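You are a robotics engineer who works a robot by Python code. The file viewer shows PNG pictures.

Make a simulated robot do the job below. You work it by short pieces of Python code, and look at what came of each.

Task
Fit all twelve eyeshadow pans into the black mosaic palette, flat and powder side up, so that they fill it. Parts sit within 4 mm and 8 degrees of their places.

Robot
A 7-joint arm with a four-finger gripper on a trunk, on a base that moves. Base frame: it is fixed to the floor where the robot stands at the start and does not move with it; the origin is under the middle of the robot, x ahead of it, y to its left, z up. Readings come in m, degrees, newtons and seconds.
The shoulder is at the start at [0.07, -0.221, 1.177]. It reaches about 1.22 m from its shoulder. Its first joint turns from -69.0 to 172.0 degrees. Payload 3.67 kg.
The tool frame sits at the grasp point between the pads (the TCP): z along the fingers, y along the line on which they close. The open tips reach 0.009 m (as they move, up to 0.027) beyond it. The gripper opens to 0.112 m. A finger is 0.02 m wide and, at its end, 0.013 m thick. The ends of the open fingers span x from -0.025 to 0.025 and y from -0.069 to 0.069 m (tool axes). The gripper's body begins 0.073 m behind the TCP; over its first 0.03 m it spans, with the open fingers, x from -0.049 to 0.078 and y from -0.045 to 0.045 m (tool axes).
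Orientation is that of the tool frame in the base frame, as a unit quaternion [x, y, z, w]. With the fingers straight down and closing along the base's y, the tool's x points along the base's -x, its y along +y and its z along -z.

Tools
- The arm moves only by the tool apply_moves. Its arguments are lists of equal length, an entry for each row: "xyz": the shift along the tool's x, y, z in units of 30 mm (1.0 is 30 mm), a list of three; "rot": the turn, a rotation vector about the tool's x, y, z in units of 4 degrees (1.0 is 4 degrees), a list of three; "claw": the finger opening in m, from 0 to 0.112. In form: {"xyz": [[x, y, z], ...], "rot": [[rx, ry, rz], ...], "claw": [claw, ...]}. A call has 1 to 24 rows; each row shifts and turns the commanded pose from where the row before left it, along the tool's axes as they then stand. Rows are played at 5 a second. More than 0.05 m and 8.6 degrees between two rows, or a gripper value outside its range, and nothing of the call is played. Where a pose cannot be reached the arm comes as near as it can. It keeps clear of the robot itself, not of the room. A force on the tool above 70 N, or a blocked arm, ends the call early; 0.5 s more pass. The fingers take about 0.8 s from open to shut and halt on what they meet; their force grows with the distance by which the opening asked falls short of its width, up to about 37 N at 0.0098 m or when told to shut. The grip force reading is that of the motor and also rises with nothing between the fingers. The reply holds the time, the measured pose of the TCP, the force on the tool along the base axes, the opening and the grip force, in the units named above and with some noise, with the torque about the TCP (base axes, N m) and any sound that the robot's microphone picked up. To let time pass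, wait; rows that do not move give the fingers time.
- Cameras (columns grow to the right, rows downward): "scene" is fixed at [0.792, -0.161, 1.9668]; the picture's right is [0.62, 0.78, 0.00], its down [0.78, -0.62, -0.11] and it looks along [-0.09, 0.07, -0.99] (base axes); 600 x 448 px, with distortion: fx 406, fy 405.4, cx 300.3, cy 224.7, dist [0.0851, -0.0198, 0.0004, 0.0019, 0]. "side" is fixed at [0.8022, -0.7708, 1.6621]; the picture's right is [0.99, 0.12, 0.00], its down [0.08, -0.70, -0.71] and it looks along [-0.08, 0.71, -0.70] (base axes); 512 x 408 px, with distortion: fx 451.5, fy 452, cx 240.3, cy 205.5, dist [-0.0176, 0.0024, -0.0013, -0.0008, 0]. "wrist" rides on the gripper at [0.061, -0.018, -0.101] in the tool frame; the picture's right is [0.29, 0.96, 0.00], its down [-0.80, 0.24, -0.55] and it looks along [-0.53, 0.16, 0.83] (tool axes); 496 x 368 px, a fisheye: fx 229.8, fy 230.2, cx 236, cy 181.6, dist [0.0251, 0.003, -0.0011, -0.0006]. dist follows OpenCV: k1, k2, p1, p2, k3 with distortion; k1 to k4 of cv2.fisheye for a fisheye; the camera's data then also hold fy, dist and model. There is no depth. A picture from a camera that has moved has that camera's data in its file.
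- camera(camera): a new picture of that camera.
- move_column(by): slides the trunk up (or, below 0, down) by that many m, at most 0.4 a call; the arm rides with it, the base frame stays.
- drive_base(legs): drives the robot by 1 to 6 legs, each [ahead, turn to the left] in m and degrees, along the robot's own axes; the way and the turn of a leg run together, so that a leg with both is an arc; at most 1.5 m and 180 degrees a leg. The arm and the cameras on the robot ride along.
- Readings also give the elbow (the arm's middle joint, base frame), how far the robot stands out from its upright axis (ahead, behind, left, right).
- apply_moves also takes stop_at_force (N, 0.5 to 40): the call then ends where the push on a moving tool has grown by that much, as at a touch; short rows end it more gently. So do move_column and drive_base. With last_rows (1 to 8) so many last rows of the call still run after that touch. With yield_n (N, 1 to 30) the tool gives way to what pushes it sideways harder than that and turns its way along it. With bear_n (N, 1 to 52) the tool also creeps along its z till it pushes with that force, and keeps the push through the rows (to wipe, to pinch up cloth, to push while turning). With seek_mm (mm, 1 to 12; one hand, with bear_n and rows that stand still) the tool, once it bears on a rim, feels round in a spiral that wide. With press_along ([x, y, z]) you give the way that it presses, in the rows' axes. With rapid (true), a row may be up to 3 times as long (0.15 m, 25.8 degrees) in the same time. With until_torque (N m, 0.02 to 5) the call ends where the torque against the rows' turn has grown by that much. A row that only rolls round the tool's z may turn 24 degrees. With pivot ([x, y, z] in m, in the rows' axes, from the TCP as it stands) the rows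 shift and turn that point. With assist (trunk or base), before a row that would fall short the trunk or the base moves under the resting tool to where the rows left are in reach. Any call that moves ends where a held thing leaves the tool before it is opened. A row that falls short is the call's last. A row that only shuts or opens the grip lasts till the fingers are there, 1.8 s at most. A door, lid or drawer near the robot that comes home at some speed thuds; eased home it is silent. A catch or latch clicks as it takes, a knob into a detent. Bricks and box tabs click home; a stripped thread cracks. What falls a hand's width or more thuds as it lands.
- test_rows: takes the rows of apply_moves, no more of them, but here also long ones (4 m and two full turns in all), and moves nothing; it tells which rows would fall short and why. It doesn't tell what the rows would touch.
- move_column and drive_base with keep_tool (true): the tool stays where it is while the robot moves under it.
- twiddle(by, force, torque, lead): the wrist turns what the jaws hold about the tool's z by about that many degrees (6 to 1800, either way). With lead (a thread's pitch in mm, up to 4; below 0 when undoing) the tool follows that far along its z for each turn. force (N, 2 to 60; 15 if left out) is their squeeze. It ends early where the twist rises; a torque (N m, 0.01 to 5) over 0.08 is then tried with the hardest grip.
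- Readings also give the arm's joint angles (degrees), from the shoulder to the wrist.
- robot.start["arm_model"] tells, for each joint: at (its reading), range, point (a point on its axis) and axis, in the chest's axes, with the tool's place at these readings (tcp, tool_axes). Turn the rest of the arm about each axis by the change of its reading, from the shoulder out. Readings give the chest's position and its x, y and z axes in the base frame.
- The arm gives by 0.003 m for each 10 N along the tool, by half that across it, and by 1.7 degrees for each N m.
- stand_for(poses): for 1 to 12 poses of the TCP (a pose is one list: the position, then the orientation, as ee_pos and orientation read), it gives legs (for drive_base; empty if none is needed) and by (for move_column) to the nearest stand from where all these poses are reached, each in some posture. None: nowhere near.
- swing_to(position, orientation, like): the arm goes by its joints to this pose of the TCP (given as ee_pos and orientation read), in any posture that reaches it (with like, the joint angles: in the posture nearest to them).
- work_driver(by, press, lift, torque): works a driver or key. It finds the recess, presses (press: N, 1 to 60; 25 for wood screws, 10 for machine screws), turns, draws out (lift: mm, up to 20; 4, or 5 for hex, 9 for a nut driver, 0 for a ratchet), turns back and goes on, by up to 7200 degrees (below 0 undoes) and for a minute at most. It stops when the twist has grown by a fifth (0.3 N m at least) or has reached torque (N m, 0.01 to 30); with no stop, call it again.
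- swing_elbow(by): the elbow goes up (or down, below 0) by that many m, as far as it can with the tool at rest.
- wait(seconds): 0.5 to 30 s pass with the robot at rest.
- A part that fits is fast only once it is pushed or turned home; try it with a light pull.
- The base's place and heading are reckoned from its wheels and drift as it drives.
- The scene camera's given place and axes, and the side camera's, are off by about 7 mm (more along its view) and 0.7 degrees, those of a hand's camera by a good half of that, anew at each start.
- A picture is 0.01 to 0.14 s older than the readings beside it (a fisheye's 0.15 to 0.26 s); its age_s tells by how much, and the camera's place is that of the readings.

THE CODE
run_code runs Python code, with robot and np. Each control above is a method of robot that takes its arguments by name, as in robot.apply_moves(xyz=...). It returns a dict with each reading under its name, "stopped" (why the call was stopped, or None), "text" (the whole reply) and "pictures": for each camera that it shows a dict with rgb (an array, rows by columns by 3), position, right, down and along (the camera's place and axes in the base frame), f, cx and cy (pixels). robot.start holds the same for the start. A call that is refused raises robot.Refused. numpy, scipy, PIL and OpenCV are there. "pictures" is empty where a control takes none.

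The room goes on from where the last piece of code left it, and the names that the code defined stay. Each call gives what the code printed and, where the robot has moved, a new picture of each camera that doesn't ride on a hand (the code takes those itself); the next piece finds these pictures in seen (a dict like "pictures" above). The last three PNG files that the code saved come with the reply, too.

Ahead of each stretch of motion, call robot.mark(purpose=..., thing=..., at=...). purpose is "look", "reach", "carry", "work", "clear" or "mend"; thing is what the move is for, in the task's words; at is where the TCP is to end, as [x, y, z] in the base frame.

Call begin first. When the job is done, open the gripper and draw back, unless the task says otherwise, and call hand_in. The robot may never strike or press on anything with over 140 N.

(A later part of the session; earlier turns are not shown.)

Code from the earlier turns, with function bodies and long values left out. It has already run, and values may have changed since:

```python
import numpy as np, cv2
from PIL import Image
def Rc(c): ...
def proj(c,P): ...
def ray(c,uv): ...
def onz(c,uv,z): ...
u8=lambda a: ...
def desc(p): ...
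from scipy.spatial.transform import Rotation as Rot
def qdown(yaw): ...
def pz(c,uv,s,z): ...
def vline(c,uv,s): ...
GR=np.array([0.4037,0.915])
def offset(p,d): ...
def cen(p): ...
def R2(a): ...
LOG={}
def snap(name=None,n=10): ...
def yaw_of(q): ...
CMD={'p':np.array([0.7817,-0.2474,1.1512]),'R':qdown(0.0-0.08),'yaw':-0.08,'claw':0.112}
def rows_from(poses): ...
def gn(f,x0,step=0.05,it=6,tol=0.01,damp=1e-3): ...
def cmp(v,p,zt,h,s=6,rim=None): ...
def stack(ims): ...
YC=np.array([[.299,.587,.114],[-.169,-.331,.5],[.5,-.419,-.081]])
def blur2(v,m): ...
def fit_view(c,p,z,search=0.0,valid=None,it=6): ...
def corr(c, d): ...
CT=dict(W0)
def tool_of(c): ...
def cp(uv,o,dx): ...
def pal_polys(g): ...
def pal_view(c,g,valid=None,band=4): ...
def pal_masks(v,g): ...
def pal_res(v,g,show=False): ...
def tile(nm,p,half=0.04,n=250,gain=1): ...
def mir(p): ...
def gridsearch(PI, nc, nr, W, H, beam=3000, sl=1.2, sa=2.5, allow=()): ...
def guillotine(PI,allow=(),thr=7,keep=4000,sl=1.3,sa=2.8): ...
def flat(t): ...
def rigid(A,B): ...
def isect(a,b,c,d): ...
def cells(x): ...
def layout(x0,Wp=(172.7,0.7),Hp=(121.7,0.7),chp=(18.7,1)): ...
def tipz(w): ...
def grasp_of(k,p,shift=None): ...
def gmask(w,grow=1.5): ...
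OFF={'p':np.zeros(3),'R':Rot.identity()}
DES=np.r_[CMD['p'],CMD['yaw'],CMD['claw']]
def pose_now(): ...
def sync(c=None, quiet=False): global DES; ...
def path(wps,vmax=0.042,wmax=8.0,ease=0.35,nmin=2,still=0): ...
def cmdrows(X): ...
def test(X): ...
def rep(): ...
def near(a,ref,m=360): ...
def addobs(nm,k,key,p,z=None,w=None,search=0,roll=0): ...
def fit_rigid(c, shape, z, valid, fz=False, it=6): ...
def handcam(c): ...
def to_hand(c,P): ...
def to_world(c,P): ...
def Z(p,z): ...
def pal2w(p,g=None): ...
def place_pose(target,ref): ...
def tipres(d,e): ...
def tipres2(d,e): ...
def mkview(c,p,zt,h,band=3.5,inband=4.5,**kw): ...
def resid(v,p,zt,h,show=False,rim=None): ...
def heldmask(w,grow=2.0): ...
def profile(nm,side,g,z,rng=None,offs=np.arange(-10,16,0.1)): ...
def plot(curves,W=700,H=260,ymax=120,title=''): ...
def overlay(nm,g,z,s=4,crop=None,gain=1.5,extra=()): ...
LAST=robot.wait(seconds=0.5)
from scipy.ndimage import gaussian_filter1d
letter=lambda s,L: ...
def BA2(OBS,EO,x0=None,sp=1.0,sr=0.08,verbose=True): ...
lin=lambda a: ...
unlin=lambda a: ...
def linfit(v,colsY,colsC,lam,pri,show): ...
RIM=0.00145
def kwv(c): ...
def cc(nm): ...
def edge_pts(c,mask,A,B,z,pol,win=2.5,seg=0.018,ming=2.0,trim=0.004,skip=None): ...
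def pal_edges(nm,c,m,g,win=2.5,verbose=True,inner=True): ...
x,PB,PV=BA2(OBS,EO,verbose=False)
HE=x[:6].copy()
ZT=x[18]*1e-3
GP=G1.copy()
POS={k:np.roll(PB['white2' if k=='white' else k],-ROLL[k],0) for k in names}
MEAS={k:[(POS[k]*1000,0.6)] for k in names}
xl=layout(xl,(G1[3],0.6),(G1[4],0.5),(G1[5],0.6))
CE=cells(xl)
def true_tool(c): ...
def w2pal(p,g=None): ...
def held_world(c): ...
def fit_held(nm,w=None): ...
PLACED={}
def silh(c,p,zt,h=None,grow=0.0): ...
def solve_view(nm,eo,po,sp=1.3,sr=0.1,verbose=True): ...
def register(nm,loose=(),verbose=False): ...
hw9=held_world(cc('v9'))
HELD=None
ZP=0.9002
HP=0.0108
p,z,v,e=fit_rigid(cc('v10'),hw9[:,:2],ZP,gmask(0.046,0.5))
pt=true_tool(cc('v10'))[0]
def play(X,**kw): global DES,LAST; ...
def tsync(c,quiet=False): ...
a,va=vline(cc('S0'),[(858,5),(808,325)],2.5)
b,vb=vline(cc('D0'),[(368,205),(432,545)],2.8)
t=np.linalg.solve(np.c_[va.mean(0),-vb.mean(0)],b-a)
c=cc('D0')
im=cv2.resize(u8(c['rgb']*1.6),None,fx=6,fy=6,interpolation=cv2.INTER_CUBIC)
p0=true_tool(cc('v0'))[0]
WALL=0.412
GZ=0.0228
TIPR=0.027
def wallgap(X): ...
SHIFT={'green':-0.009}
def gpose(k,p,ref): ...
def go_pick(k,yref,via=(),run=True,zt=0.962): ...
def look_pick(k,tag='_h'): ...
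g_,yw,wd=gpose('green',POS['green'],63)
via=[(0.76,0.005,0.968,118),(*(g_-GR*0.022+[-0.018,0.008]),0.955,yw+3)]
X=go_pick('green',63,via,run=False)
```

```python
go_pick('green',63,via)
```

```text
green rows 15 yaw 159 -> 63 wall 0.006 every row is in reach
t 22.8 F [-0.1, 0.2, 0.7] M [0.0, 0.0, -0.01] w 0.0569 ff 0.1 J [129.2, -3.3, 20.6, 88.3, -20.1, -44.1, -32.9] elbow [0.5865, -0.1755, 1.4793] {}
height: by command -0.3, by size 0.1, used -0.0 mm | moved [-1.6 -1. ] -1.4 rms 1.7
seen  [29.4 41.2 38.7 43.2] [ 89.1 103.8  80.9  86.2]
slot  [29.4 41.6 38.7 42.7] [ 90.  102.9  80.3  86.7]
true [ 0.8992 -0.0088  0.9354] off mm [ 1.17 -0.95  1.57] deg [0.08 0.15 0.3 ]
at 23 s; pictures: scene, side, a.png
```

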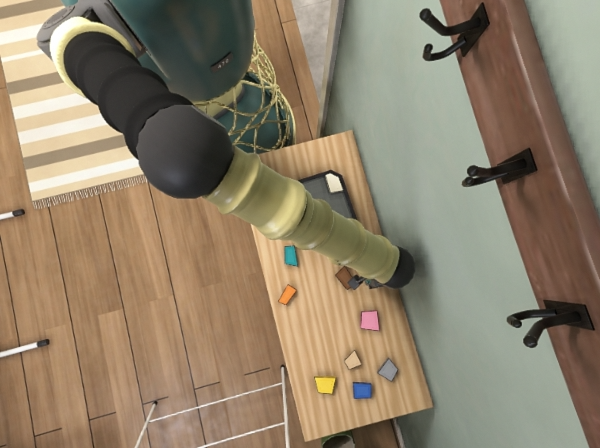

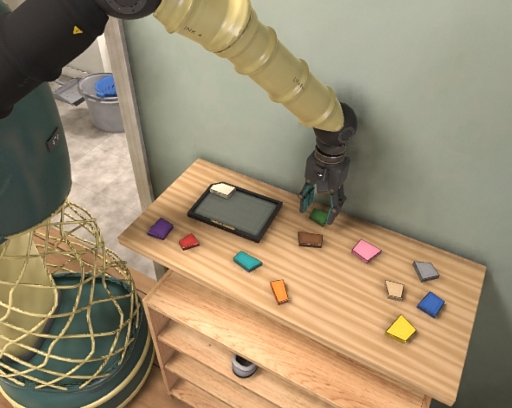

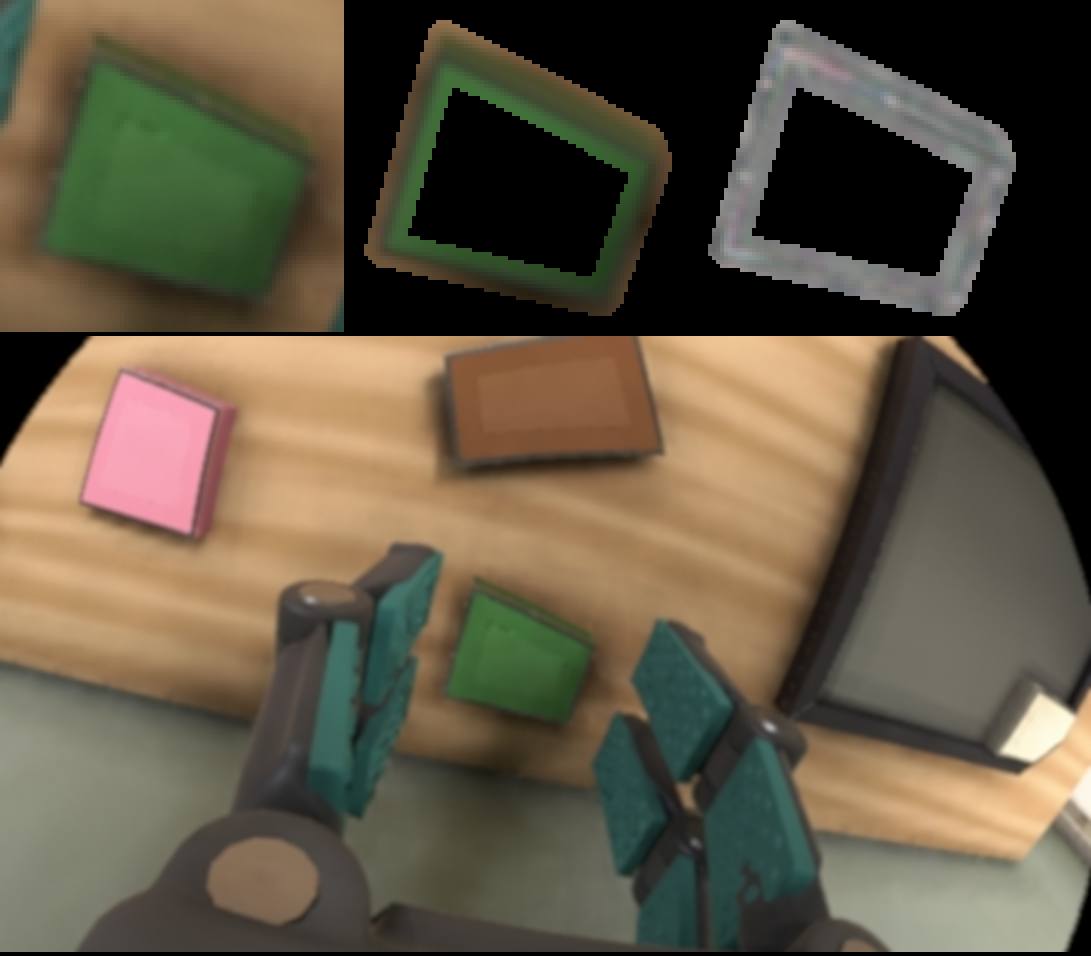

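```python
def grasp(k,squeeze=0.0042):
    global HELD
    c=cc(k+'_h'); g_,yw,wd=gpose(k,POS[k],DES[3]); zg=ZT+GZ; op=DES[4]; cl=wd-squeeze
    X=path([[*g_,zg+0.010,yw,op],[*g_,zg,yw,op]],vmax=0.011,still=1)
    X=np.vstack([X]+[[*g_,zg,yw,w_] for w_ in (wd+0.004,cl,cl,cl)])
    assert wallgap(X).min()>0.003
    robot.mark(purpose='reach',thing=k+' eyeshadow pan',at=[*g_,zg]); play(X); rep()
    return look_grasp(k,g_,yw,wd)
def look_grasp(k,g_,yw,wd):
    global HELD
    nm=k+'_g'; snap(nm,16); w=LAST['gripper_width']; s=(POS[k]-g_)@R2(np.radians(yw))*(w-0.0001)/wd
    p,z,v,e=fit_rigid(handcam(LOG[nm]),s,-GZ,gmask(w,0.5),fz=True); R,t=rigid(s,p)
    print('width seen %.1f read %.1f'%(wd*1000,w*1000),'| in hand: shift',((cen(p)-cen(s))*1000).round(2),'turn %.2f'%np.degrees(np.arctan2(R[1,0],R[0,0])),'top %.1f'%(z*1000),'depth %.1f'%((TIPR+z)*1000),'y span',(p[:,1].min()*1000).round(1),(p[:,1].max()*1000).round(1),'rms %.1f'%e)
    HELD=dict(k=k,p=p,z=z); MEAS[k]=[(p*1000,0.25)]
    Image.fromarray(stack([cmp(v,p,z,HP,4),cv2.resize(u8(LOG[nm]['rgb'][60:240,150:350]*1.3),None,fx=4,fy=4,interpolation=cv2.INTER_CUBIC)])).save('a.png')
c=cc('green_h'); q,v,e,Hs=fit_view(c,POS['pink'],ZT,valid=gmask(0.057),search=0.003); print('pink',*desc(q),((cen(q)-cen(POS['pink']))*1000).round(1)); MEAS['pink']=[(q*1000,0.5)]; POS['pink']=q
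grasp('green')
```

```text
pink [43.  49.  52.4 41.6] [98.2 93.5 78.  90.3] [-2.4 -0.4]
t 24.8 F [-0.8, -0.7, 0.8] M [0.03, -0.03, -0.01] w 0.0433 ff 12.3 J [127.8, -4.1, 19.7, 88.6, -19.7, -42.1, -31.1] elbow [0.59, -0.1731, 1.4645] {}
width seen 43.1 read 43.3 | in hand: shift [ 2.18 -0.23] turn -2.56 top -25.9 depth 1.1 y span -22.6 20.7 rms 2.4
at 25 s; pictures: scene, side, a.png
```

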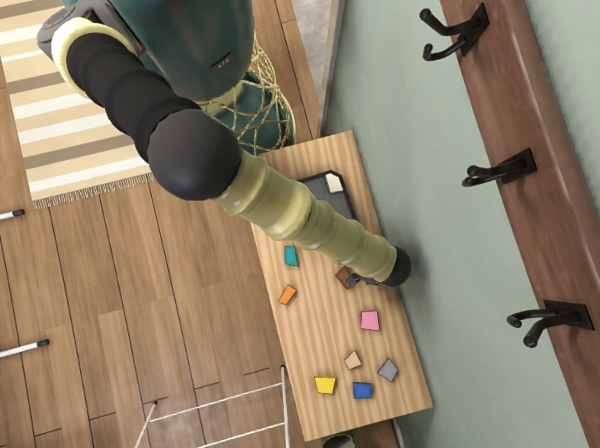

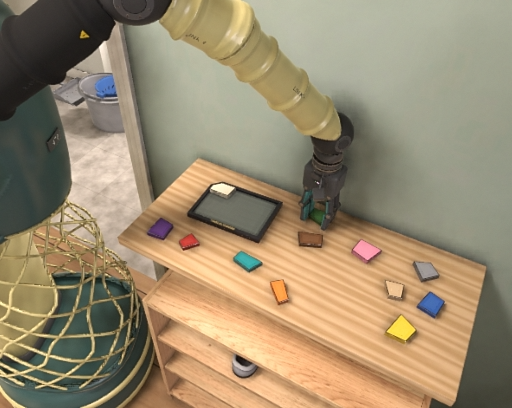

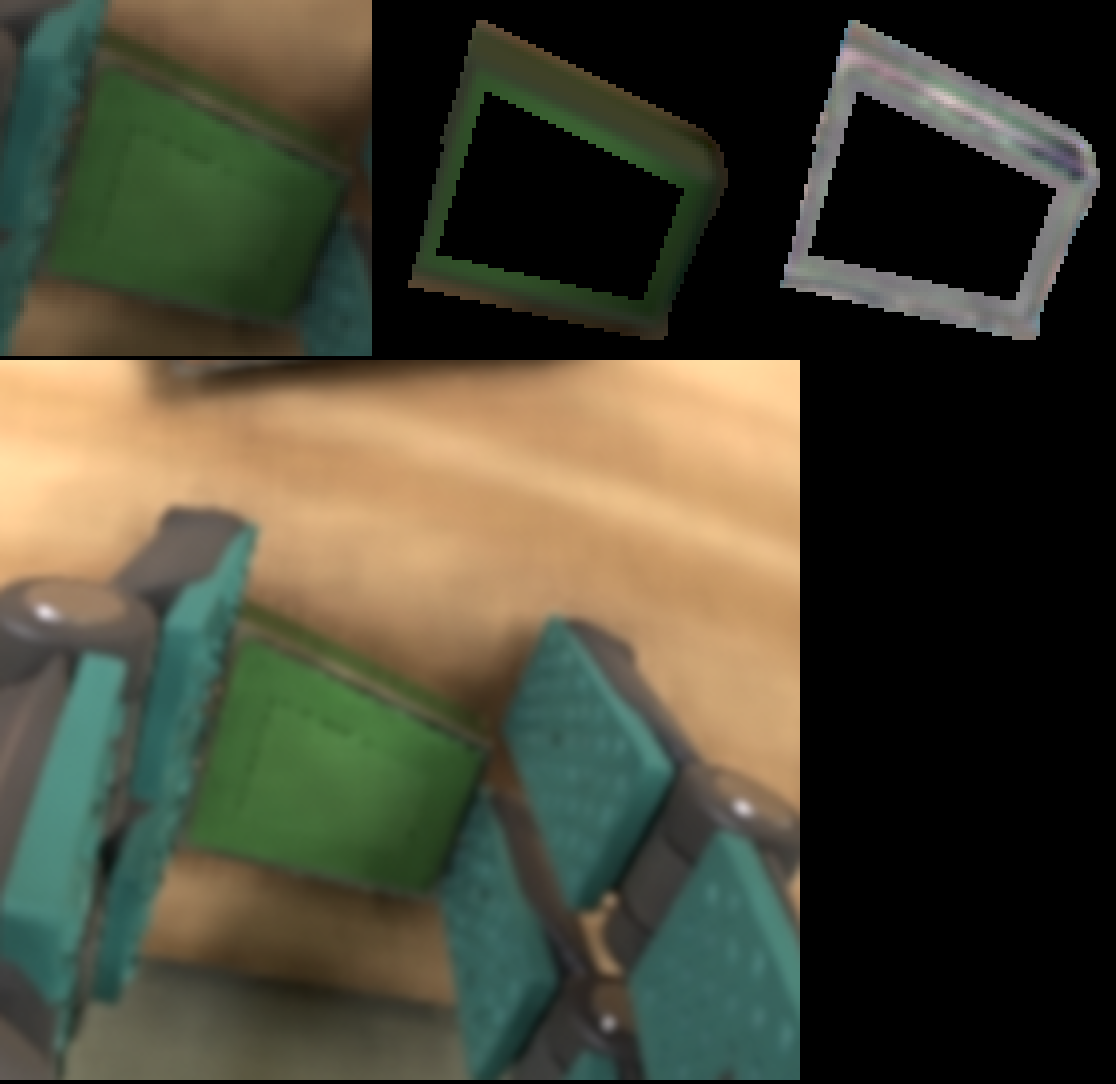

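```python
RS=0.0025
def prism_masks(v,p,zt,h,rim=None):
    rim=RIM if rim is None else rim
    n=len(p); q=offset(p,-rim); T=Z(q,zt); M=Z(p,zt); M2=M-[0,0,RS]; B=M-[0,0,h]
    ms=[v.face(T)]; rims=[];rs=[];sides=[]
    for i in range(n):
        j=(i+1)%n; rims.append(v.face(np.array([T[i],T[j],M[j],M[i]])))
        if v.front[i]:
            rs.append(v.face(np.array([M[i],M[j],M2[j],M2[i]]))); sides.append(v.face(np.array([M2[i],M2[j],B[j],B[i]])))
    return ms+rims+rs+sides
def resid(v,p,zt,h,show=False,rim=None):
    n=len(p); nf=int(v.front.sum()); bb=[blur2(v,m) for m in prism_masks(v,p,zt,h,rim)]; CC=[]
    for i in (0,1):
        ms=[b[i] for b in bb]; out=1-sum(ms)
        CC.append([ms[0],ms[0]*v.lin[0],ms[0]*v.lin[1]]+ms[1:]+[out*b for b in v.bg]+[ms[0]*b for b in v.rbf]+[out*b for b in v.rbf])
    if not hasattr(v,'tc'): a=np.clip(ms[0][v.sel],0,1)**4; v.tc=a@v.img[v.sel]/max(a.sum(),1e-6)
    N=len(CC[0]); lam=np.full(N,1e-3); pri=np.zeros((N,3))
    lam[3:3+n]=1.5; pri[3:3+n]=58
    lam[3+n:3+n+nf]=0.05; pri[3+n:3+n+nf]=100
    lam[3+n+nf:2+len(ms)]=0.3; pri[3+n+nf:2+len(ms)]=v.tc*0.6
    if v.rbf: lam[-2*len(v.rbf):]=0.2
    return linfit(v,CC[0],CC[1],lam,pri,show)
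g_,yw,wd=gpose('green',POS['green'],63); s=(POS['green']-g_)@R2(np.radians(yw)); c=handcam(LOG['green_g']); m=gmask(0.0433,0.5); ims=[]
for z in (-0.021,-0.022,-0.023,-0.024,-0.025,-0.026):
    p,_,v,e=fit_rigid(c,s,z,m); R,t=rigid(s,p); print(z,((cen(p)-cen(s))*1000).round(2),np.degrees(np.arctan2(R[1,0],R[0,0])).round(2),e.round(2),(p[:,1]*1000).round(1))
p,_,v,e=fit_rigid(c,s,-0.023,m); q,v2,e,_=fit_view(c,p,-0.023,valid=m); print(*desc(q),(q*1000).round(1).tolist(),e,v2.co[3:9].round())
def ov(c,polys,s=10,crop=(190,90,290,200),gain=2):
    im=cv2.resize(u8(c['rgb']*gain),None,fx=s,fy=s,interpolation=cv2.INTER_CUBIC)
    for p,zz in polys:
        P=np.concatenate([p[i]+(p[(i+1)%len(p)]-p[i])*np.linspace(0,1,20)[:,None] for i in range(len(p))])
        cv2.polylines(im,[np.round(((proj(c,Z(P,zz))+.5)*s-.5)*16).astype(np.int32)],True,(255,0,0),1,cv2.LINE_AA,4)
    return im[crop[1]*s:crop[3]*s,crop[0]*s:crop[2]*s]
Image.fromarray(ov(c,[(p,-0.023),(offset(p,-RIM),-0.023)])).save('a.png')
Image.fromarray(ov(c,[])).save('b.png')
```

```text
-0.021 [-0.37 -0.6 ] -2.37 2.42 [ 20.3  19.1 -21.3 -22.9]
-0.022 [ 0.07 -0.55] -2.33 2.37 [ 20.3  19.1 -21.3 -22.8]
-0.023 [ 0.51 -0.52] -2.39 2.34 [ 20.4  19.2 -21.2 -22.8]
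-0.024 [ 0.96 -0.37] -2.36 2.32 [ 20.5  19.3 -21.1 -22.7]
-0.025 [ 1.39 -0.38] -2.53 2.3 [ 20.5  19.3 -21.  -22.7]
-0.026 [ 1.71 -0.25] -2.4 2.29 [ 20.6  19.4 -20.9 -22.6]
[30.9 37.  39.3 41.1] [ 82.8 110.6  78.4  88.3] [[26.2, 19.7], [-4.4, 14.9], [-11.9, -21.3], [27.3, -21.4]] 2.027296680036893 [[37. 55. 32.]
 [54. 57. 48.]
 [53. 53. 46.]
 [53. 50. 43.]
 [87. 79. 54.]
 [54. 63. 34.]]
at 25 s; pictures: a.png, b.png
```

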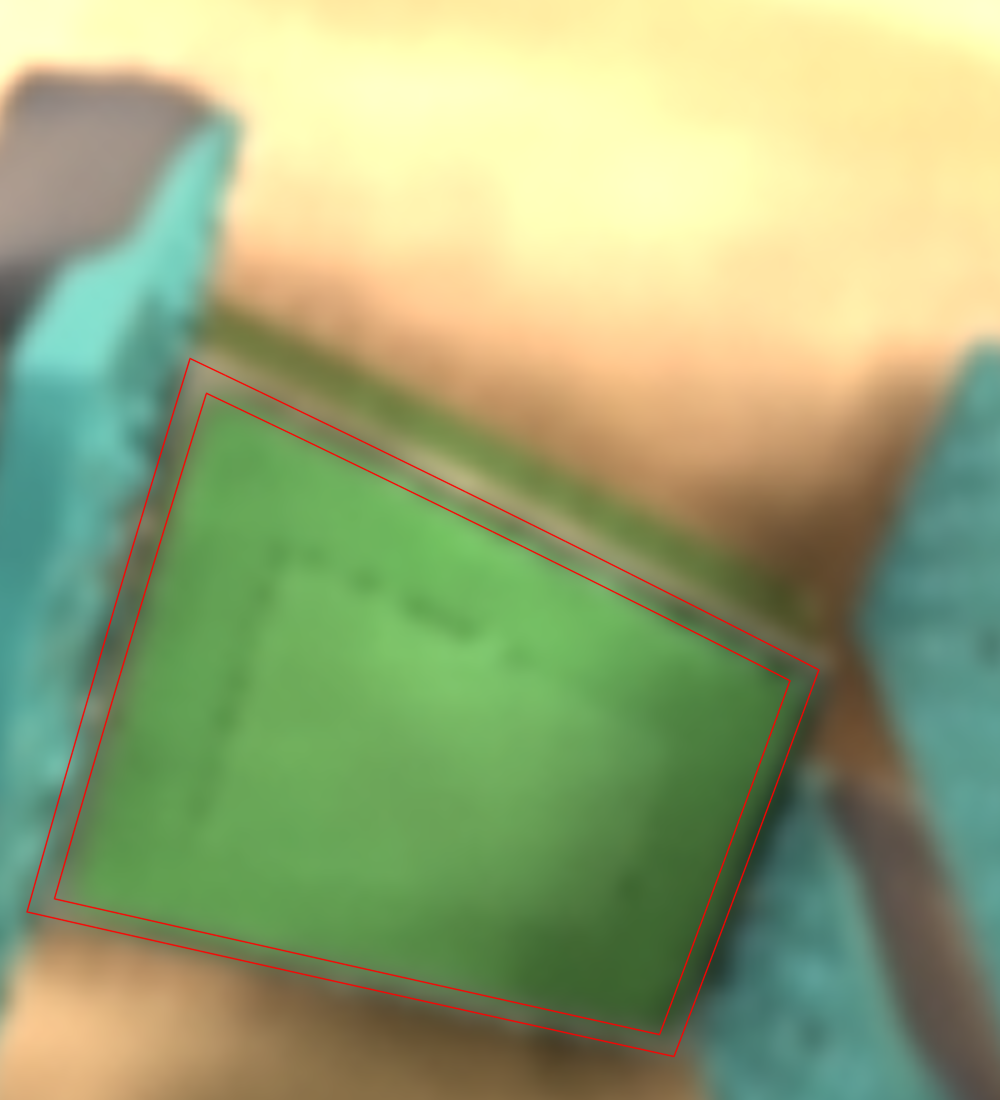

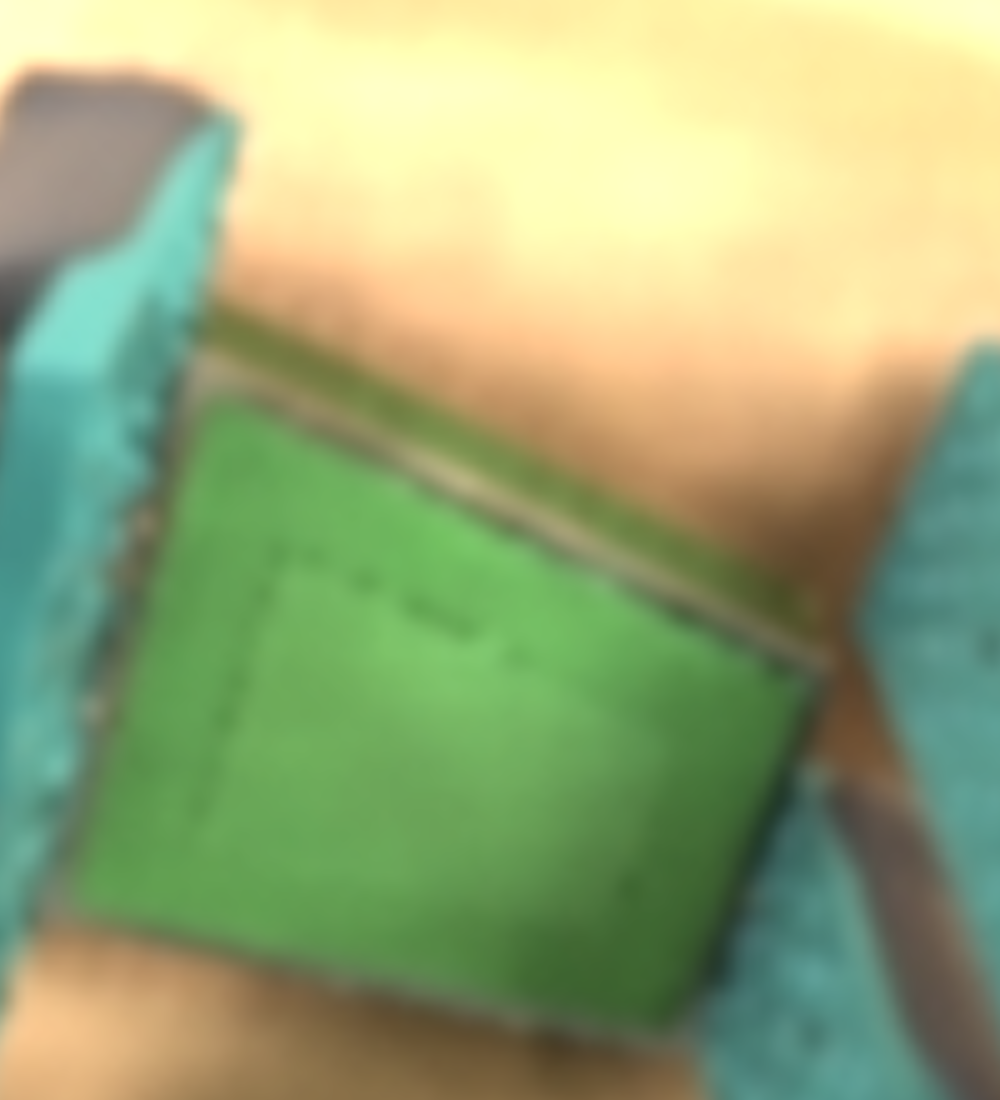

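```python
def padmasks(w,ztop):
    c=corr(CT,HE); out=[]; t=tipz(w)
    for s in (-1,1):
        m=np.zeros((368*2,496*2),np.uint8)
        for x0,x1 in ((0.0053,0.025),(-0.025,-0.0053)):
            P=np.array([[x,s*y,z] for x in (x0,x1) for y,z in ((w/2,t if ztop is None else ztop),(w/2+0.013,t-0.003 if ztop is None else ztop),(w/2,t-0.033),(w/2+0.016,t-0.033))])
            E=np.concatenate([P[i]+(P[j]-P[i])*np.linspace(0,1,6)[:,None] for i in range(len(P)) for j in range(i)])
            cv2.fillConvexPoly(m,np.round((cv2.convexHull(proj(c,E).astype(np.float32))*2+.5)*16).astype(np.int32),1,shift=4)
        out.append(cv2.resize(m.astype(np.float32),(496,368),interpolation=cv2.INTER_AREA))
    return out
def fit_inhand(nm,s,z,w=None,fz=False,centre=True):
    w=LOG[nm]['read']['gripper_width'] if w is None else w; c=handcam(LOG[nm]); pm=[cv2.GaussianBlur(m,(0,0),1.1) for m in padmasks(w,None)]
    valid=np.ones((368,496),bool)
    if w<0.0385: valid=~gmask(w,0.3)[...]==False; valid[:,245:]=True
    p=s
    for it in range(2):
        v=mkview(c,p,z,HP,band=2.5,valid=valid,sig=1.05); v.bg=v.bg[:5]+[np.ones_like(v.bg[0])]+[m[v.v0:v.v1,v.u0:v.u1] for m in pm]; m=cen(p)
        T=lambda x:(p-m)@R2(np.radians(x[2])).T+m+x[:2]*1e-3
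        def f(x):
            q=T(x); r=resid(v,q,z+(x[3]*1e-3 if fz else 0),HP)
            return np.r_[r,(q[:,1].min()+q[:,1].max())*500*(25 if centre else 0)]
        x,r,Hs=gn(f,np.zeros(4 if fz else 3),step=0.1,it=6,tol=0.02); p=T(x); z=z+(x[3]*1e-3 if fz else 0)
        if abs(x).max()<0.4: break
    return p,z,v,np.sqrt(np.mean(r**2))
for ce in (False,True):
    p,z,v,e=fit_inhand('green_g',s,-0.023,fz=True,centre=ce); R,t=rigid(s,p); print(z,((cen(p)-cen(s))*1000).round(2),np.degrees(np.arctan2(R[1,0],R[0,0])).round(2),e.round(2),(p[:,1]*1000).round(1))
Image.fromarray(ov(c,[(p,z),(offset(p,-RIM),z)])).save('a.png'); Image.fromarray(cmp(v,p,z,HP,5)).save('b.png')
# the hover picture again with the finer rim model
c2=cc('green_h'); q,v,e,_=fit_view(c2,POS['green'],ZT,valid=gmask(0.057)); print(*desc(q),e)
sw=(POS['white']-cen(POS['white'])); 
for nm in ('g1','v8'):
    R,t=rigid(sw,np.array([[-23.9,-18.1],[15.3,-17.8],[32.9,0],[32.7,15.4],[-19.4,18.1]])*1e-3); p_,z_,_,e=fit_inhand(nm,sw@R.T+t,-0.0211,fz=True,centre=False); print(nm,z_,(p_*1000).round(1).tolist(),e)
```

```text
-0.02370606268172238 [ 0.77 -0.25] -1.87 2.43 [ 20.8  19.3 -21.1 -22.4]
-0.02378469076711609 [ 0.82 -0.17] -1.89 2.44 [ 20.9  19.4 -21.  -22.3]
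[29.6 41.2 38.8 43.4] [ 89.1 103.8  81.3  85.8] 1.6276601308789087
g1 -0.021897453165806848 [[-23.6, -18.2], [15.6, -17.8], [33.0, -0.1], [32.9, 15.3], [-19.1, 17.8]] 3.439184592291306
v8 -0.021231003912274775 [[-24.2, -18.1], [15.0, -17.8], [32.4, -0.1], [32.4, 15.3], [-19.6, 17.9]] 3.4828301836897375
at 25 s; pictures: a.png, b.png
```

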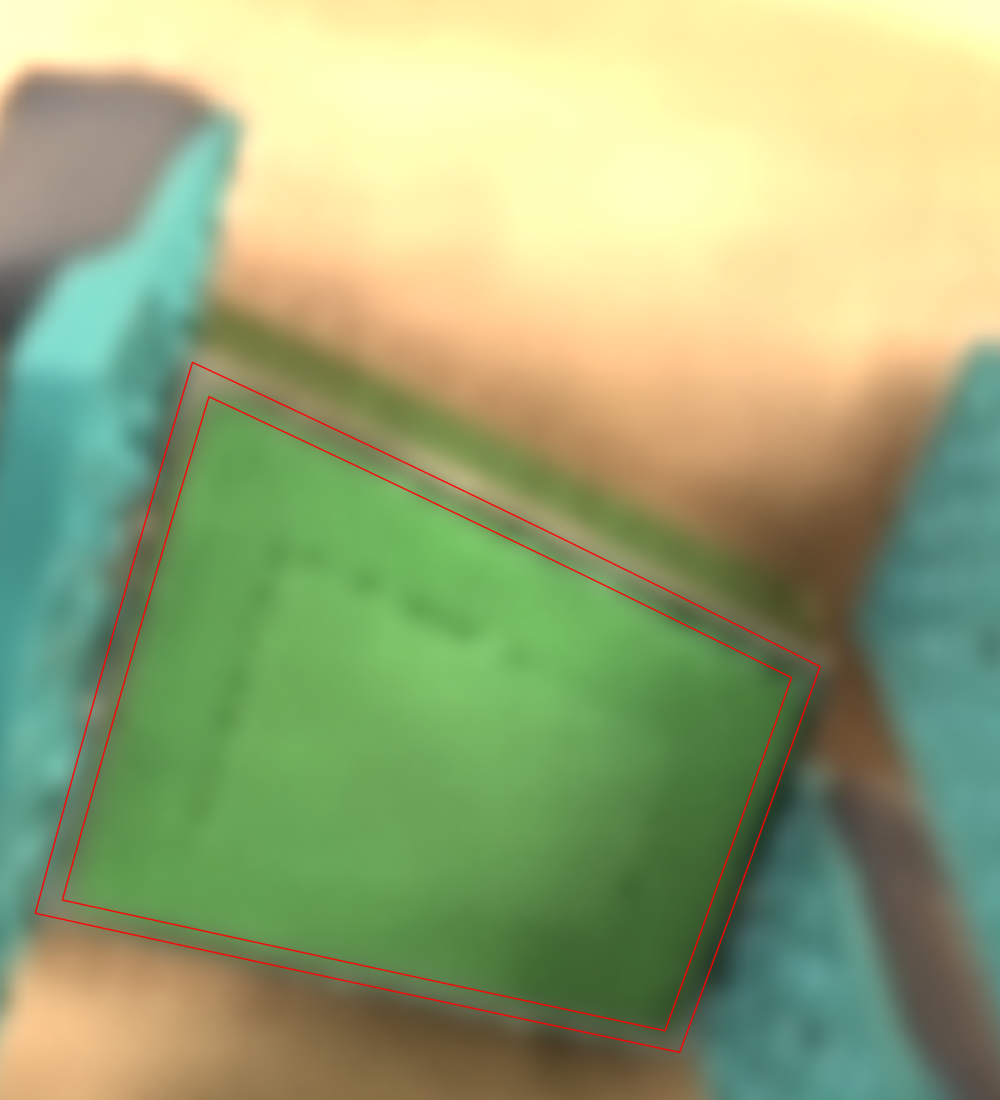

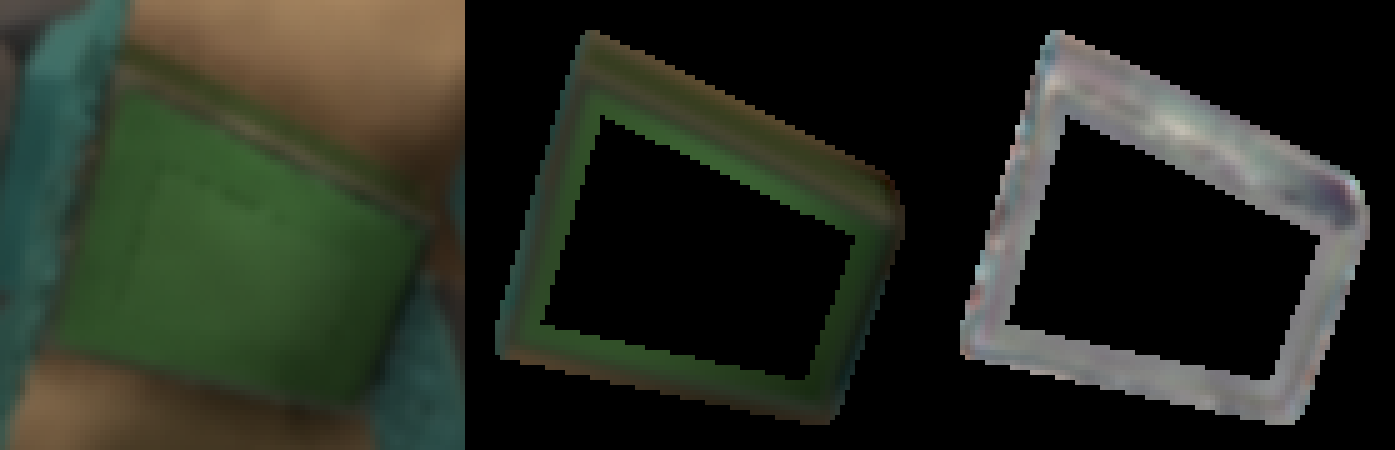

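```python
from scipy.special import erf
def seg_edges(c,p,z,valid=None,win=2.0,seg=0.007,trim=0.0035):
    if '_L' not in c: c['_L']=(lin(np.asarray(c['rgb'],np.float32))).astype(np.float32)
    q=offset(p,-RIM); out=[]; k=np.arange(-9,9.01,0.25); k0s=np.arange(-win,win+.01,0.1); vf=None if valid is None else valid.astype(np.float32)
    for i in range(len(q)):
        A,B=q[i],q[(i+1)%len(q)]; L=np.linalg.norm(B-A); e=(B-A)/L; n=np.array([e[1],-e[0]]); s=np.arange(trim,L-trim,0.0004)
        if len(s)<4: continue
        P=A+s[:,None]*e; uv0=proj(c,Z(P,z)); dn=proj(c,Z(P+n*0.001,z))-uv0; t=proj(c,Z(P+e*0.001,z))-uv0; dz=proj(c,Z(P,z-0.001))-uv0
        t/=np.linalg.norm(t,axis=1,keepdims=True); N=np.c_[t[:,1],-t[:,0]]; N*=np.sign((N*dn).sum(1))[:,None]; ppm=(N*dn).sum(1); ppz=(N*dz).sum(1)
        uv=(uv0[:,None]+k[None,:,None]*N[:,None]).astype(np.float32); im=cv2.remap(c['_L'],uv[...,0],uv[...,1],cv2.INTER_CUBIC)
        ok=np.ones(len(s),bool) if vf is None else cv2.remap(vf,uv[...,0],uv[...,1],cv2.INTER_NEAREST)[:,(k>-4)&(k<1.6)].min(1)>0
        for ii in np.array_split(np.arange(len(s)),max(1,int(round((L-2*trim)/seg)))):
            ii=ii[ok[ii]]
            if len(ii)<5: continue
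            y=im[ii].mean(0); rp=RIM*1000*ppm[ii].mean(); Y=np.maximum(y@YC[0],3); wt=1/(2.2*(gaussian_filter1d(Y,5)/255)**(1.2/2.2)); y=y@YC.T; cs=[]
            for k0 in k0s:
                W=wt*np.clip((k-k0+5)/1.5,0,1)*np.clip((k0+rp+1.3-k)/1.0,0,1); cst=0
                for ch,sg in (([0],1.05),([1,2],1.3)):
                    st=lambda a:0.5*(1+erf((k-a)/(sg*2**.5))); a0,a1=st(k0),st(k0+rp)
                    Am=np.stack([1-a0,a0-a1,a1,(1-a0)*(k-k0+2.5)/5],1)*W[:,None]; yy=y[:,ch]*W[:,None]; wm=wt[abs(k)<2].mean()**2
                    lam=np.array([1e-6,0.05 if ch==[0] else 3.0,0.02,1.0])*wm; pr=np.zeros((4,len(ch)))
                    if ch==[0]: pr[1]=10; pr[2]=Y[abs(k-rp-2)<1].mean()
                    co=np.linalg.solve(Am.T@Am+np.diag(lam),Am.T@yy+lam[:,None]*pr); cst+=((yy-Am@co)**2).sum()+(lam[:,None]*(co-pr)**2).sum()
                cs.append(cst)
            cs=np.array(cs); j=int(np.argmin(cs))
            if j<2 or j>len(cs)-3: continue
            d=min(5,j,len(cs)-1-j); cur=(cs[j-d]+cs[j+d]-2*cs[j])/(0.1*d)**2; kk=k0s[j]+0.05*(cs[j-1]-cs[j+1])/max(cs[j-1]-2*cs[j]+cs[j+1],1e-9)
            sd=np.hypot(0.2,np.sqrt((cs[j]+20)/max(cur,1e-6))*0.6); m=ii[len(ii)//2]
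            out.append(dict(i=i,uv=uv0[m]+N[m]*kk,sd=sd,k=kk,mm=kk/ppm[m],s=s[m]))
    return out
def edge_res(c,p,z,E,V=None):
    if not E: return np.zeros(0)
    V=ray(c,np.array([e['uv'] for e in E])) if V is None else V
    Q=Z(offset(p,-RIM),z)-c['position']; N=np.cross(Q,np.roll(Q,-1,0)); N/=np.linalg.norm(N,axis=1,keepdims=True)
    d=(V*N[[e['i'] for e in E]]).sum(1)*c['f']/np.array([e['sd'] for e in E]); return d/(1+(d/1.5)**2)**0.3
def fit_edges(c,p,z,valid=None,sz=None,free=False,wins=(3.0,1.8,1.5),centre=False,verbose=False,prior=(3,3,4)):
    m=cen(p); z0=z; x=np.zeros(p.size if free else 4)
    T=(lambda x:(p+x.reshape(-1,2)*1e-3,z0)) if free else (lambda x:((p-m)@R2(np.radians(x[2])).T+m+x[:2]*1e-3,z0+x[3]*1e-3))
    for win in wins:
        E=seg_edges(c,*T(x),valid,win); V=ray(c,np.array([e['uv'] for e in E])) if E else None
        def f(x):
            q,z=T(x); r=[edge_res(c,q,z,E,V),x/3 if free else x/np.r_[prior,sz or 1e-3]]
            if centre: r.append([(q[:,1].min()+q[:,1].max())*500/0.3])
            return np.concatenate(r)
        x,r,Hs=gn(f,x,step=0.001 if not(free or sz) else 0.01,it=12,tol=0.003,damp=1e-6)
    q,z=T(x)
    if verbose:
        for i in range(len(p)): print('  edge',i,' '.join('%.1f(%.1f)'%(rr*e['sd'],e['sd']) for e,rr in zip(E,r) if e['i']==i))
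    return q,z,E,np.sqrt(np.mean(r[:len(E)]**2)) if E else 9,np.sqrt(np.diag(np.linalg.inv(Hs)))
q,z,E,e,sd=fit_edges(cc('green_h'),POS['green'],ZT,gmask(0.057),free=True,verbose=True); print('green hover',*desc(q),e)
s=(q-g_)@R2(np.radians(yw)); print('width',grasp_of('green',q)[2])
p,z,E,e,sd=fit_edges(c,s,-0.0228,None,sz=1.5,verbose=True); R,t=rigid(s,p); print(z,((cen(p)-cen(s))*1000).round(2),np.degrees(np.arctan2(R[1,0],R[0,0])).round(2),e,sd.round(2),(p[:,1]*1000).round(1))
Image.fromarray(ov(c,[(p,z),(offset(p,-RIM),z)])).save('a.png')
p2,z,E,e,sd=fit_edges(c,p,z,None,free=True); print('free',*desc(p2))
q_,z,E,e,sd=fit_edges(cc('g0'),POS['white'],ZT,gmask(0.05),free=True,verbose=True); print('white',*desc(q_),e)
```

```text
edge 0 0.0(0.3) -0.1(0.4) 0.0(0.4)
  edge 1 0.1(0.2) -0.0(0.2) -0.1(0.2) 0.1(0.2) -0.0(0.2)
  edge 2 -0.0(0.2) -0.0(0.3) 0.1(0.3) -0.1(0.3)
  edge 3 0.0(0.3) -0.1(0.3) 0.0(0.3) 0.0(0.4) -0.0(0.4)
green hover [29.4 41.4 38.7 43.4] [ 88.8 104.1  80.7  86.4] 0.20455057375257546
width 0.04331176095365615
  edge 0 -1.1(1.2) -0.8(1.0) -0.1(0.6)
  edge 1 -0.0(0.3) 0.1(0.3) -0.1(0.2) 0.1(0.3) 0.1(0.3)
  edge 2 0.2(0.3) 0.0(0.4) -0.3(0.4) -0.3(0.4)
  edge 3 0.0(0.3) 0.0(0.3) 0.1(0.4) 0.2(0.4) 0.1(0.5)
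-0.022388698965753656 [0.42 0.09] -2.38 0.46558594156916194 [0.23 0.12 0.39 0.46] [ 21.3  19.8 -20.8 -22.1]
free [29.4 41.9 38.8 41.8] [ 91.4 101.5  79.6  87.5]
  edge 0 -0.0(0.2) 0.0(0.2) -0.0(0.2) 0.0(0.2)
  edge 1 -0.0(0.2) 0.0(0.2)
  edge 2 -0.0(0.2)
  edge 3 0.1(0.2) -0.1(0.2) -0.1(0.2) 0.0(0.2) 0.0(0.2) 0.0(0.2)
  edge 4 -0.0(0.2) 0.0(0.2) 0.0(0.2) -0.0(0.2)
white [39.3 24.8 15.2 52.2 36.3] [ 82.2 134.8 135.9  92.8  94.3] 0.21519498718716726
at 25 s; pictures: a.png
```

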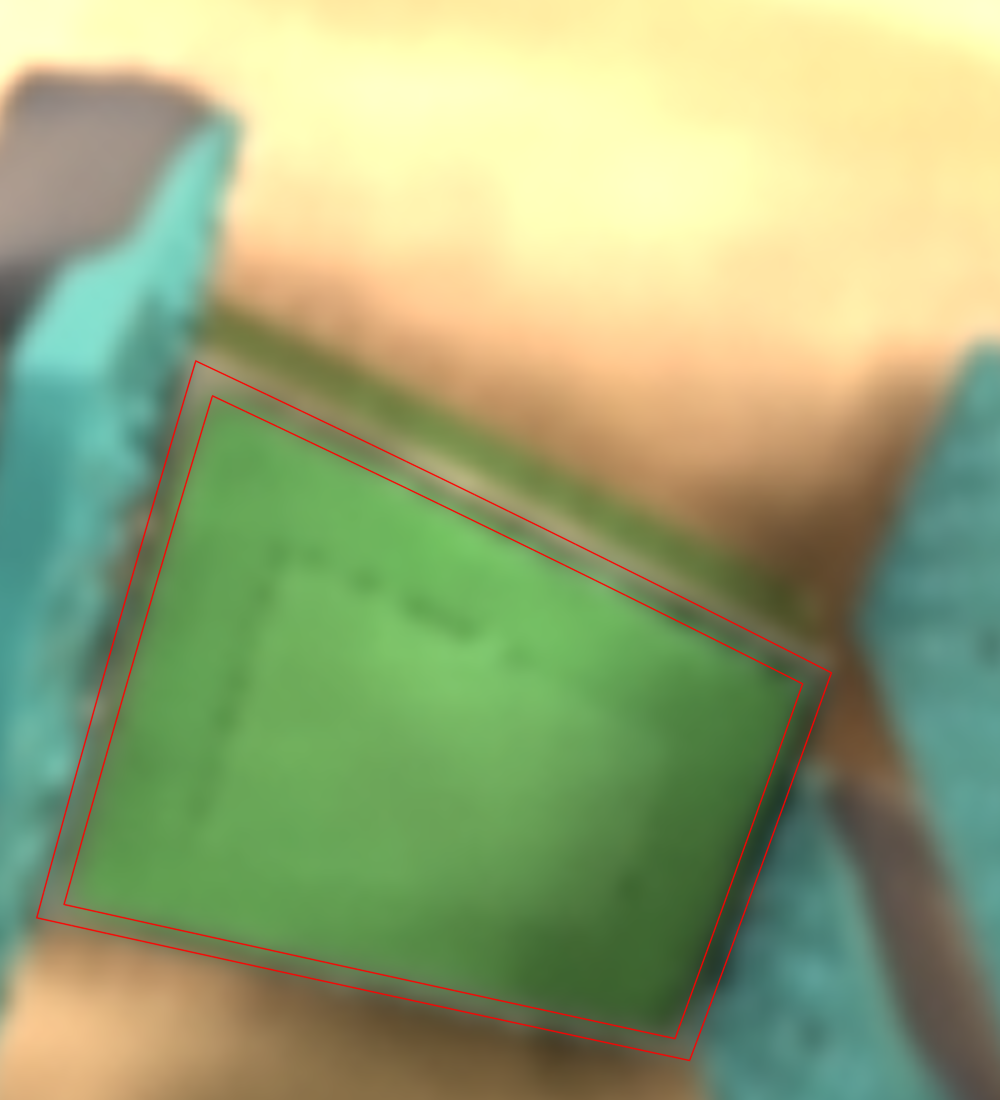

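```python
HELD=dict(k='green',p=p,z=z); MEAS['green']=[(q*1000,0.25)]; POS['green']=q
qp,_,E,e,_=fit_edges(cc('green_h'),POS['pink'],ZT,gmask(0.057),free=True); print('pink',*desc(qp),e); MEAS['pink']=[(qp*1000,0.45)]; POS['pink']=qp
xl=layout(xl,(GP[3],0.6),(GP[4],0.5),(GP[5],0.6)); CE=cells(xl)
def fit_held(nm,sz=0.3,verbose=False):
    w=LOG[nm]['read']['gripper_width']; valid=None
    if w<0.0365: valid=padmasks(w,-HELD['z'])[0]<0.05; valid=cv2.erode(valid.astype(np.uint8),np.ones((3,3)))>0
    p,z,E,e,sd=fit_edges(handcam(LOG[nm]),HELD['p'],HELD['z'],valid,sz=sz,centre=True,verbose=verbose); R,t=rigid(HELD['p'],p)
    print('held: moved mm',((cen(p)-cen(HELD['p']))*1000).round(2),'deg %.2f'%np.degrees(np.arctan2(R[1,0],R[0,0])),'top %.1f'%(z*1000),'rms %.2f'%e,'sd',sd.round(2),len(E)); HELD.update(p=p,z=z)
def tgt(k): 
    g=GP; return (CE[k]-[xl[0]/2,xl[1]/2])+[g[3]/2,g[4]/2]
def go_place(yref,via=(),bias=(0,0),run=True,zt=0.962):
    k=HELD['k']; t,yp=place_pose(pal2w(tgt(k)+bias),yref); cl=DES[4]; p0=DES[:2]; y0=DES[3]; d=t-p0; L=np.linalg.norm(d); u=d/L
    zh=ZP+0.0055+HP-HELD['z']
    wps=[[*(p0+u*0.003),DES[2]+0.016,y0+np.sign(yp-y0)*min(1.5,abs(yp-y0)*0.03),cl]]
    wps+=[list(v)+[cl] for v in via] if via else [[*(p0+d*0.5),zt+min(L*0.04,0.015),(y0+yp)/2,cl]]
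    wps+=[[*(t-u*0.002),zh+0.005,yp-np.sign(yp-y0)*min(1,abs(yp-y0)*0.02),cl],[*t,zh,yp,cl]]
    X=path(wps,still=1); print(k,'rows',len(X),'yaw %.0f -> %.0f'%(y0,yp),'wall',wallgap(X).min().round(3),test(X))
    if not run: return X
    robot.mark(purpose='carry',thing=k+' eyeshadow pan',at=[*t,ZP+TIPR]); play(X); rep(); snap(k+'_p',20)
g_=DES[:2].copy(); via=[(*(g_-GR*0.02+[-0.012,0.005]),0.948,DES[3]-6),(0.82,-0.016,0.962,22)]
X=go_place(-22,via,run=False); print(np.c_[X,wallgap(X)].round(3))
```

```text
pink [43.1 49.1 52.8 41.6] [98.3 93.6 77.8 90.3] 0.07649568856839624
layout rms 0.39 [173.3  120.94  18.1    0.68   0.83  86.6   76.37  32.29  48.26  58.42  84.12 142.65  53.35  94.97 132.91  30.61  74.71 124.43  24.46  78.67 114.8   51.97
  88.34 133.41  58.8   83.47 138.08]
green rows 31 yaw 61 -> -23 wall 0.008 would fall short: row 20, 21, 22, 23, 24 (row 20: the arm is stretched; short by 0.054 m and 3.0 degrees; the last pose is in reach with the trunk moved by -0.3 m; with assist the robot looks for a place from which the rows are in reach)
[[  0.893  -0.009   0.934  59.33    0.039   0.008]
 [  0.87   -0.022   0.951  52.506   0.039   0.026]
 [  0.854  -0.021   0.956  44.645   0.039   0.03 ]
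 [  0.841  -0.02    0.959  36.783   0.039   0.033]
 [  0.829  -0.018   0.961  28.922   0.039   0.037]
 [  0.819  -0.016   0.962  21.06    0.039   0.04 ]
 [  0.81   -0.012   0.935  13.644   0.039   0.042]
 [  0.806  -0.01    0.894   9.861   0.039   0.042]
 [  0.804  -0.009   0.853   7.565   0.039   0.041]
 [  0.802  -0.007   0.812   5.903   0.039   0.041]
 [  0.801  -0.006   0.77    4.592   0.039   0.04 ]
 [  0.8    -0.005   0.729   3.496   0.039   0.04 ]
 [  0.799  -0.004   0.688   2.536   0.039   0.039]
 [  0.798  -0.003   0.647   1.658   0.039   0.039]
 [  0.798  -0.002   0.605   0.824   0.039   0.038]
 [  0.797  -0.001   0.564   0.005   0.039   0.038]
 [  0.796  -0.      0.523  -0.826   0.039   0.037]
 [  0.796   0.001   0.482  -1.69    0.039   0.037]
 [  0.795   0.002   0.44   -2.609   0.039   0.037]
 [  0.794   0.003   0.399  -3.605   0.039   0.036]
 [  0.793   0.004   0.358  -4.702   0.039   0.036]
 [  0.791   0.005   0.317  -5.924   0.039   0.036]
 [  0.79    0.006   0.275  -7.302   0.039   0.036]
 [  0.788   0.008   0.234  -8.87    0.039   0.036]
 [  0.786   0.009   0.193 -10.674   0.039   0.036]
 [  0.784   0.01    0.152 -12.77    0.039   0.036]
 [  0.781   0.012   0.111 -15.239   0.039   0.037]
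 [  0.777   0.014   0.07  -18.193   0.039   0.038]
 [  0.774   0.016   0.039 -20.832   0.039   0.039]
 [  0.771   0.016   0.025 -22.666   0.039   0.04 ]
 [  0.771   0.016   0.025 -22.666   0.039   0.04 ]]
at 25 s; pictures: scene, side
```

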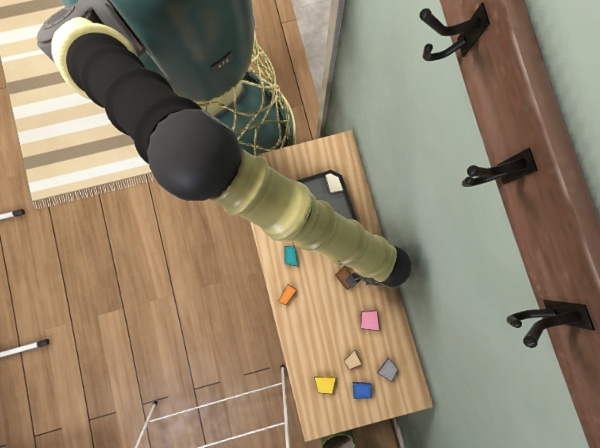

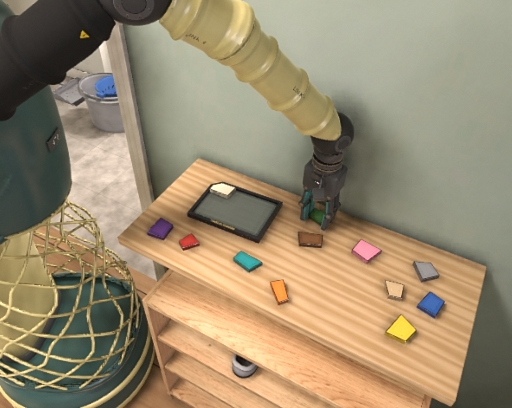

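```python
HELD['z']=-0.0224
_play=play
def play(X,**kw):
    X=np.array(X,float); assert X[:,2].min()>0.9115 and X[:,2].max()<1.12 and wallgap(X).min()>0.003,(X[:,2].min(),wallgap(X).min())
    return _play(X,**kw)
X=go_place(-22,via,run=False); print(np.c_[X,wallgap(X)].round(3)); assert len(X)<18
go_place(-22,via)
fit_held('green_p',verbose=True)
eo=register('green_p',verbose=True); c=cc('green_p'); tsync(c); hw=held_world(c); print((w2pal(hw)-tgt('green')).round(2),hw[:,2].round(4))
Image.fromarray(overlay('green_p',GP,GP[7]*1e-3,4,(110,0,460,280),extra=[(hw[:,:2],hw[:,2].mean()),(PLACED['white'],ZP)])).save('a.png')
```

```text
green rows 14 yaw 61 -> -23 wall 0.007 every row is in reach
[[  0.893  -0.009   0.933  59.454   0.039   0.007]
 [  0.871  -0.022   0.95   53.037   0.039   0.026]
 [  0.855  -0.021   0.956  45.53    0.039   0.03 ]
 [  0.842  -0.02    0.959  38.022   0.039   0.033]
 [  0.832  -0.018   0.961  30.514   0.039   0.036]
 [  0.821  -0.016   0.962  23.006   0.039   0.039]
 [  0.812  -0.013   0.962  15.498   0.039   0.042]
 [  0.804  -0.008   0.961   7.99    0.039   0.04 ]
 [  0.798  -0.001   0.959   0.482   0.039   0.038]
 [  0.79    0.006   0.955  -7.026   0.039   0.036]
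 [  0.782   0.012   0.95  -14.534   0.039   0.036]
 [  0.775   0.015   0.945 -20.165   0.039   0.038]
 [  0.771   0.016   0.939 -22.666   0.039   0.04 ]
 [  0.771   0.016   0.939 -22.666   0.039   0.04 ]]
green rows 14 yaw 61 -> -23 wall 0.007 every row is in reach
t 27.9 F [0.1, 0.3, -0.8] M [0.0, -0.03, -0.01] w 0.0433 ff 13.3 J [141.2, -14.2, 16.2, 106.8, 1.2, -32.6, 42.9] elbow [0.5057, -0.0826, 1.5481] {}
  edge 0 -1.1(1.2) -0.4(0.9) 0.1(0.3)
  edge 1 0.0(0.2) 0.1(0.3) -0.1(0.3) -0.3(0.4) -0.0(0.5)
  edge 2 -0.1(0.4) 0.2(0.4) 0.3(0.5) 0.4(0.5)
  edge 3 -0.1(0.3) -0.1(0.3) -0.1(0.3) 0.2(0.3) 0.1(0.3)
held: moved mm [ 0.02 -0.02] deg 0.28 top -22.4 rms 0.48 sd [0.15 0.11 0.38 0.24] 17
green_p 0 out tan 0.65 136:0.1(41) 152:0.1(41) 174:0.1(39)
green_p 0 in tan 0.59 134:0.3(15) 157:0.3(17)
green_p shift [0.01 0.02 0.36] turn [-0.  0.  0.] sd [1.24 0.83 1.09] res [-0.2 -0.4 -0.2  0.7  0.8]
true [0.769  0.0171 0.9382] off mm [-0.37 -0.3   0.91] deg [0.02 0.29 0.16]
[[-1.87  0.42]
 [-1.91 -0.32]
 [-1.6  -0.01]
 [-1.65  0.03]] [0.9157 0.9158 0.9159 0.9157]
at 28 s; pictures: scene, side, a.png
```

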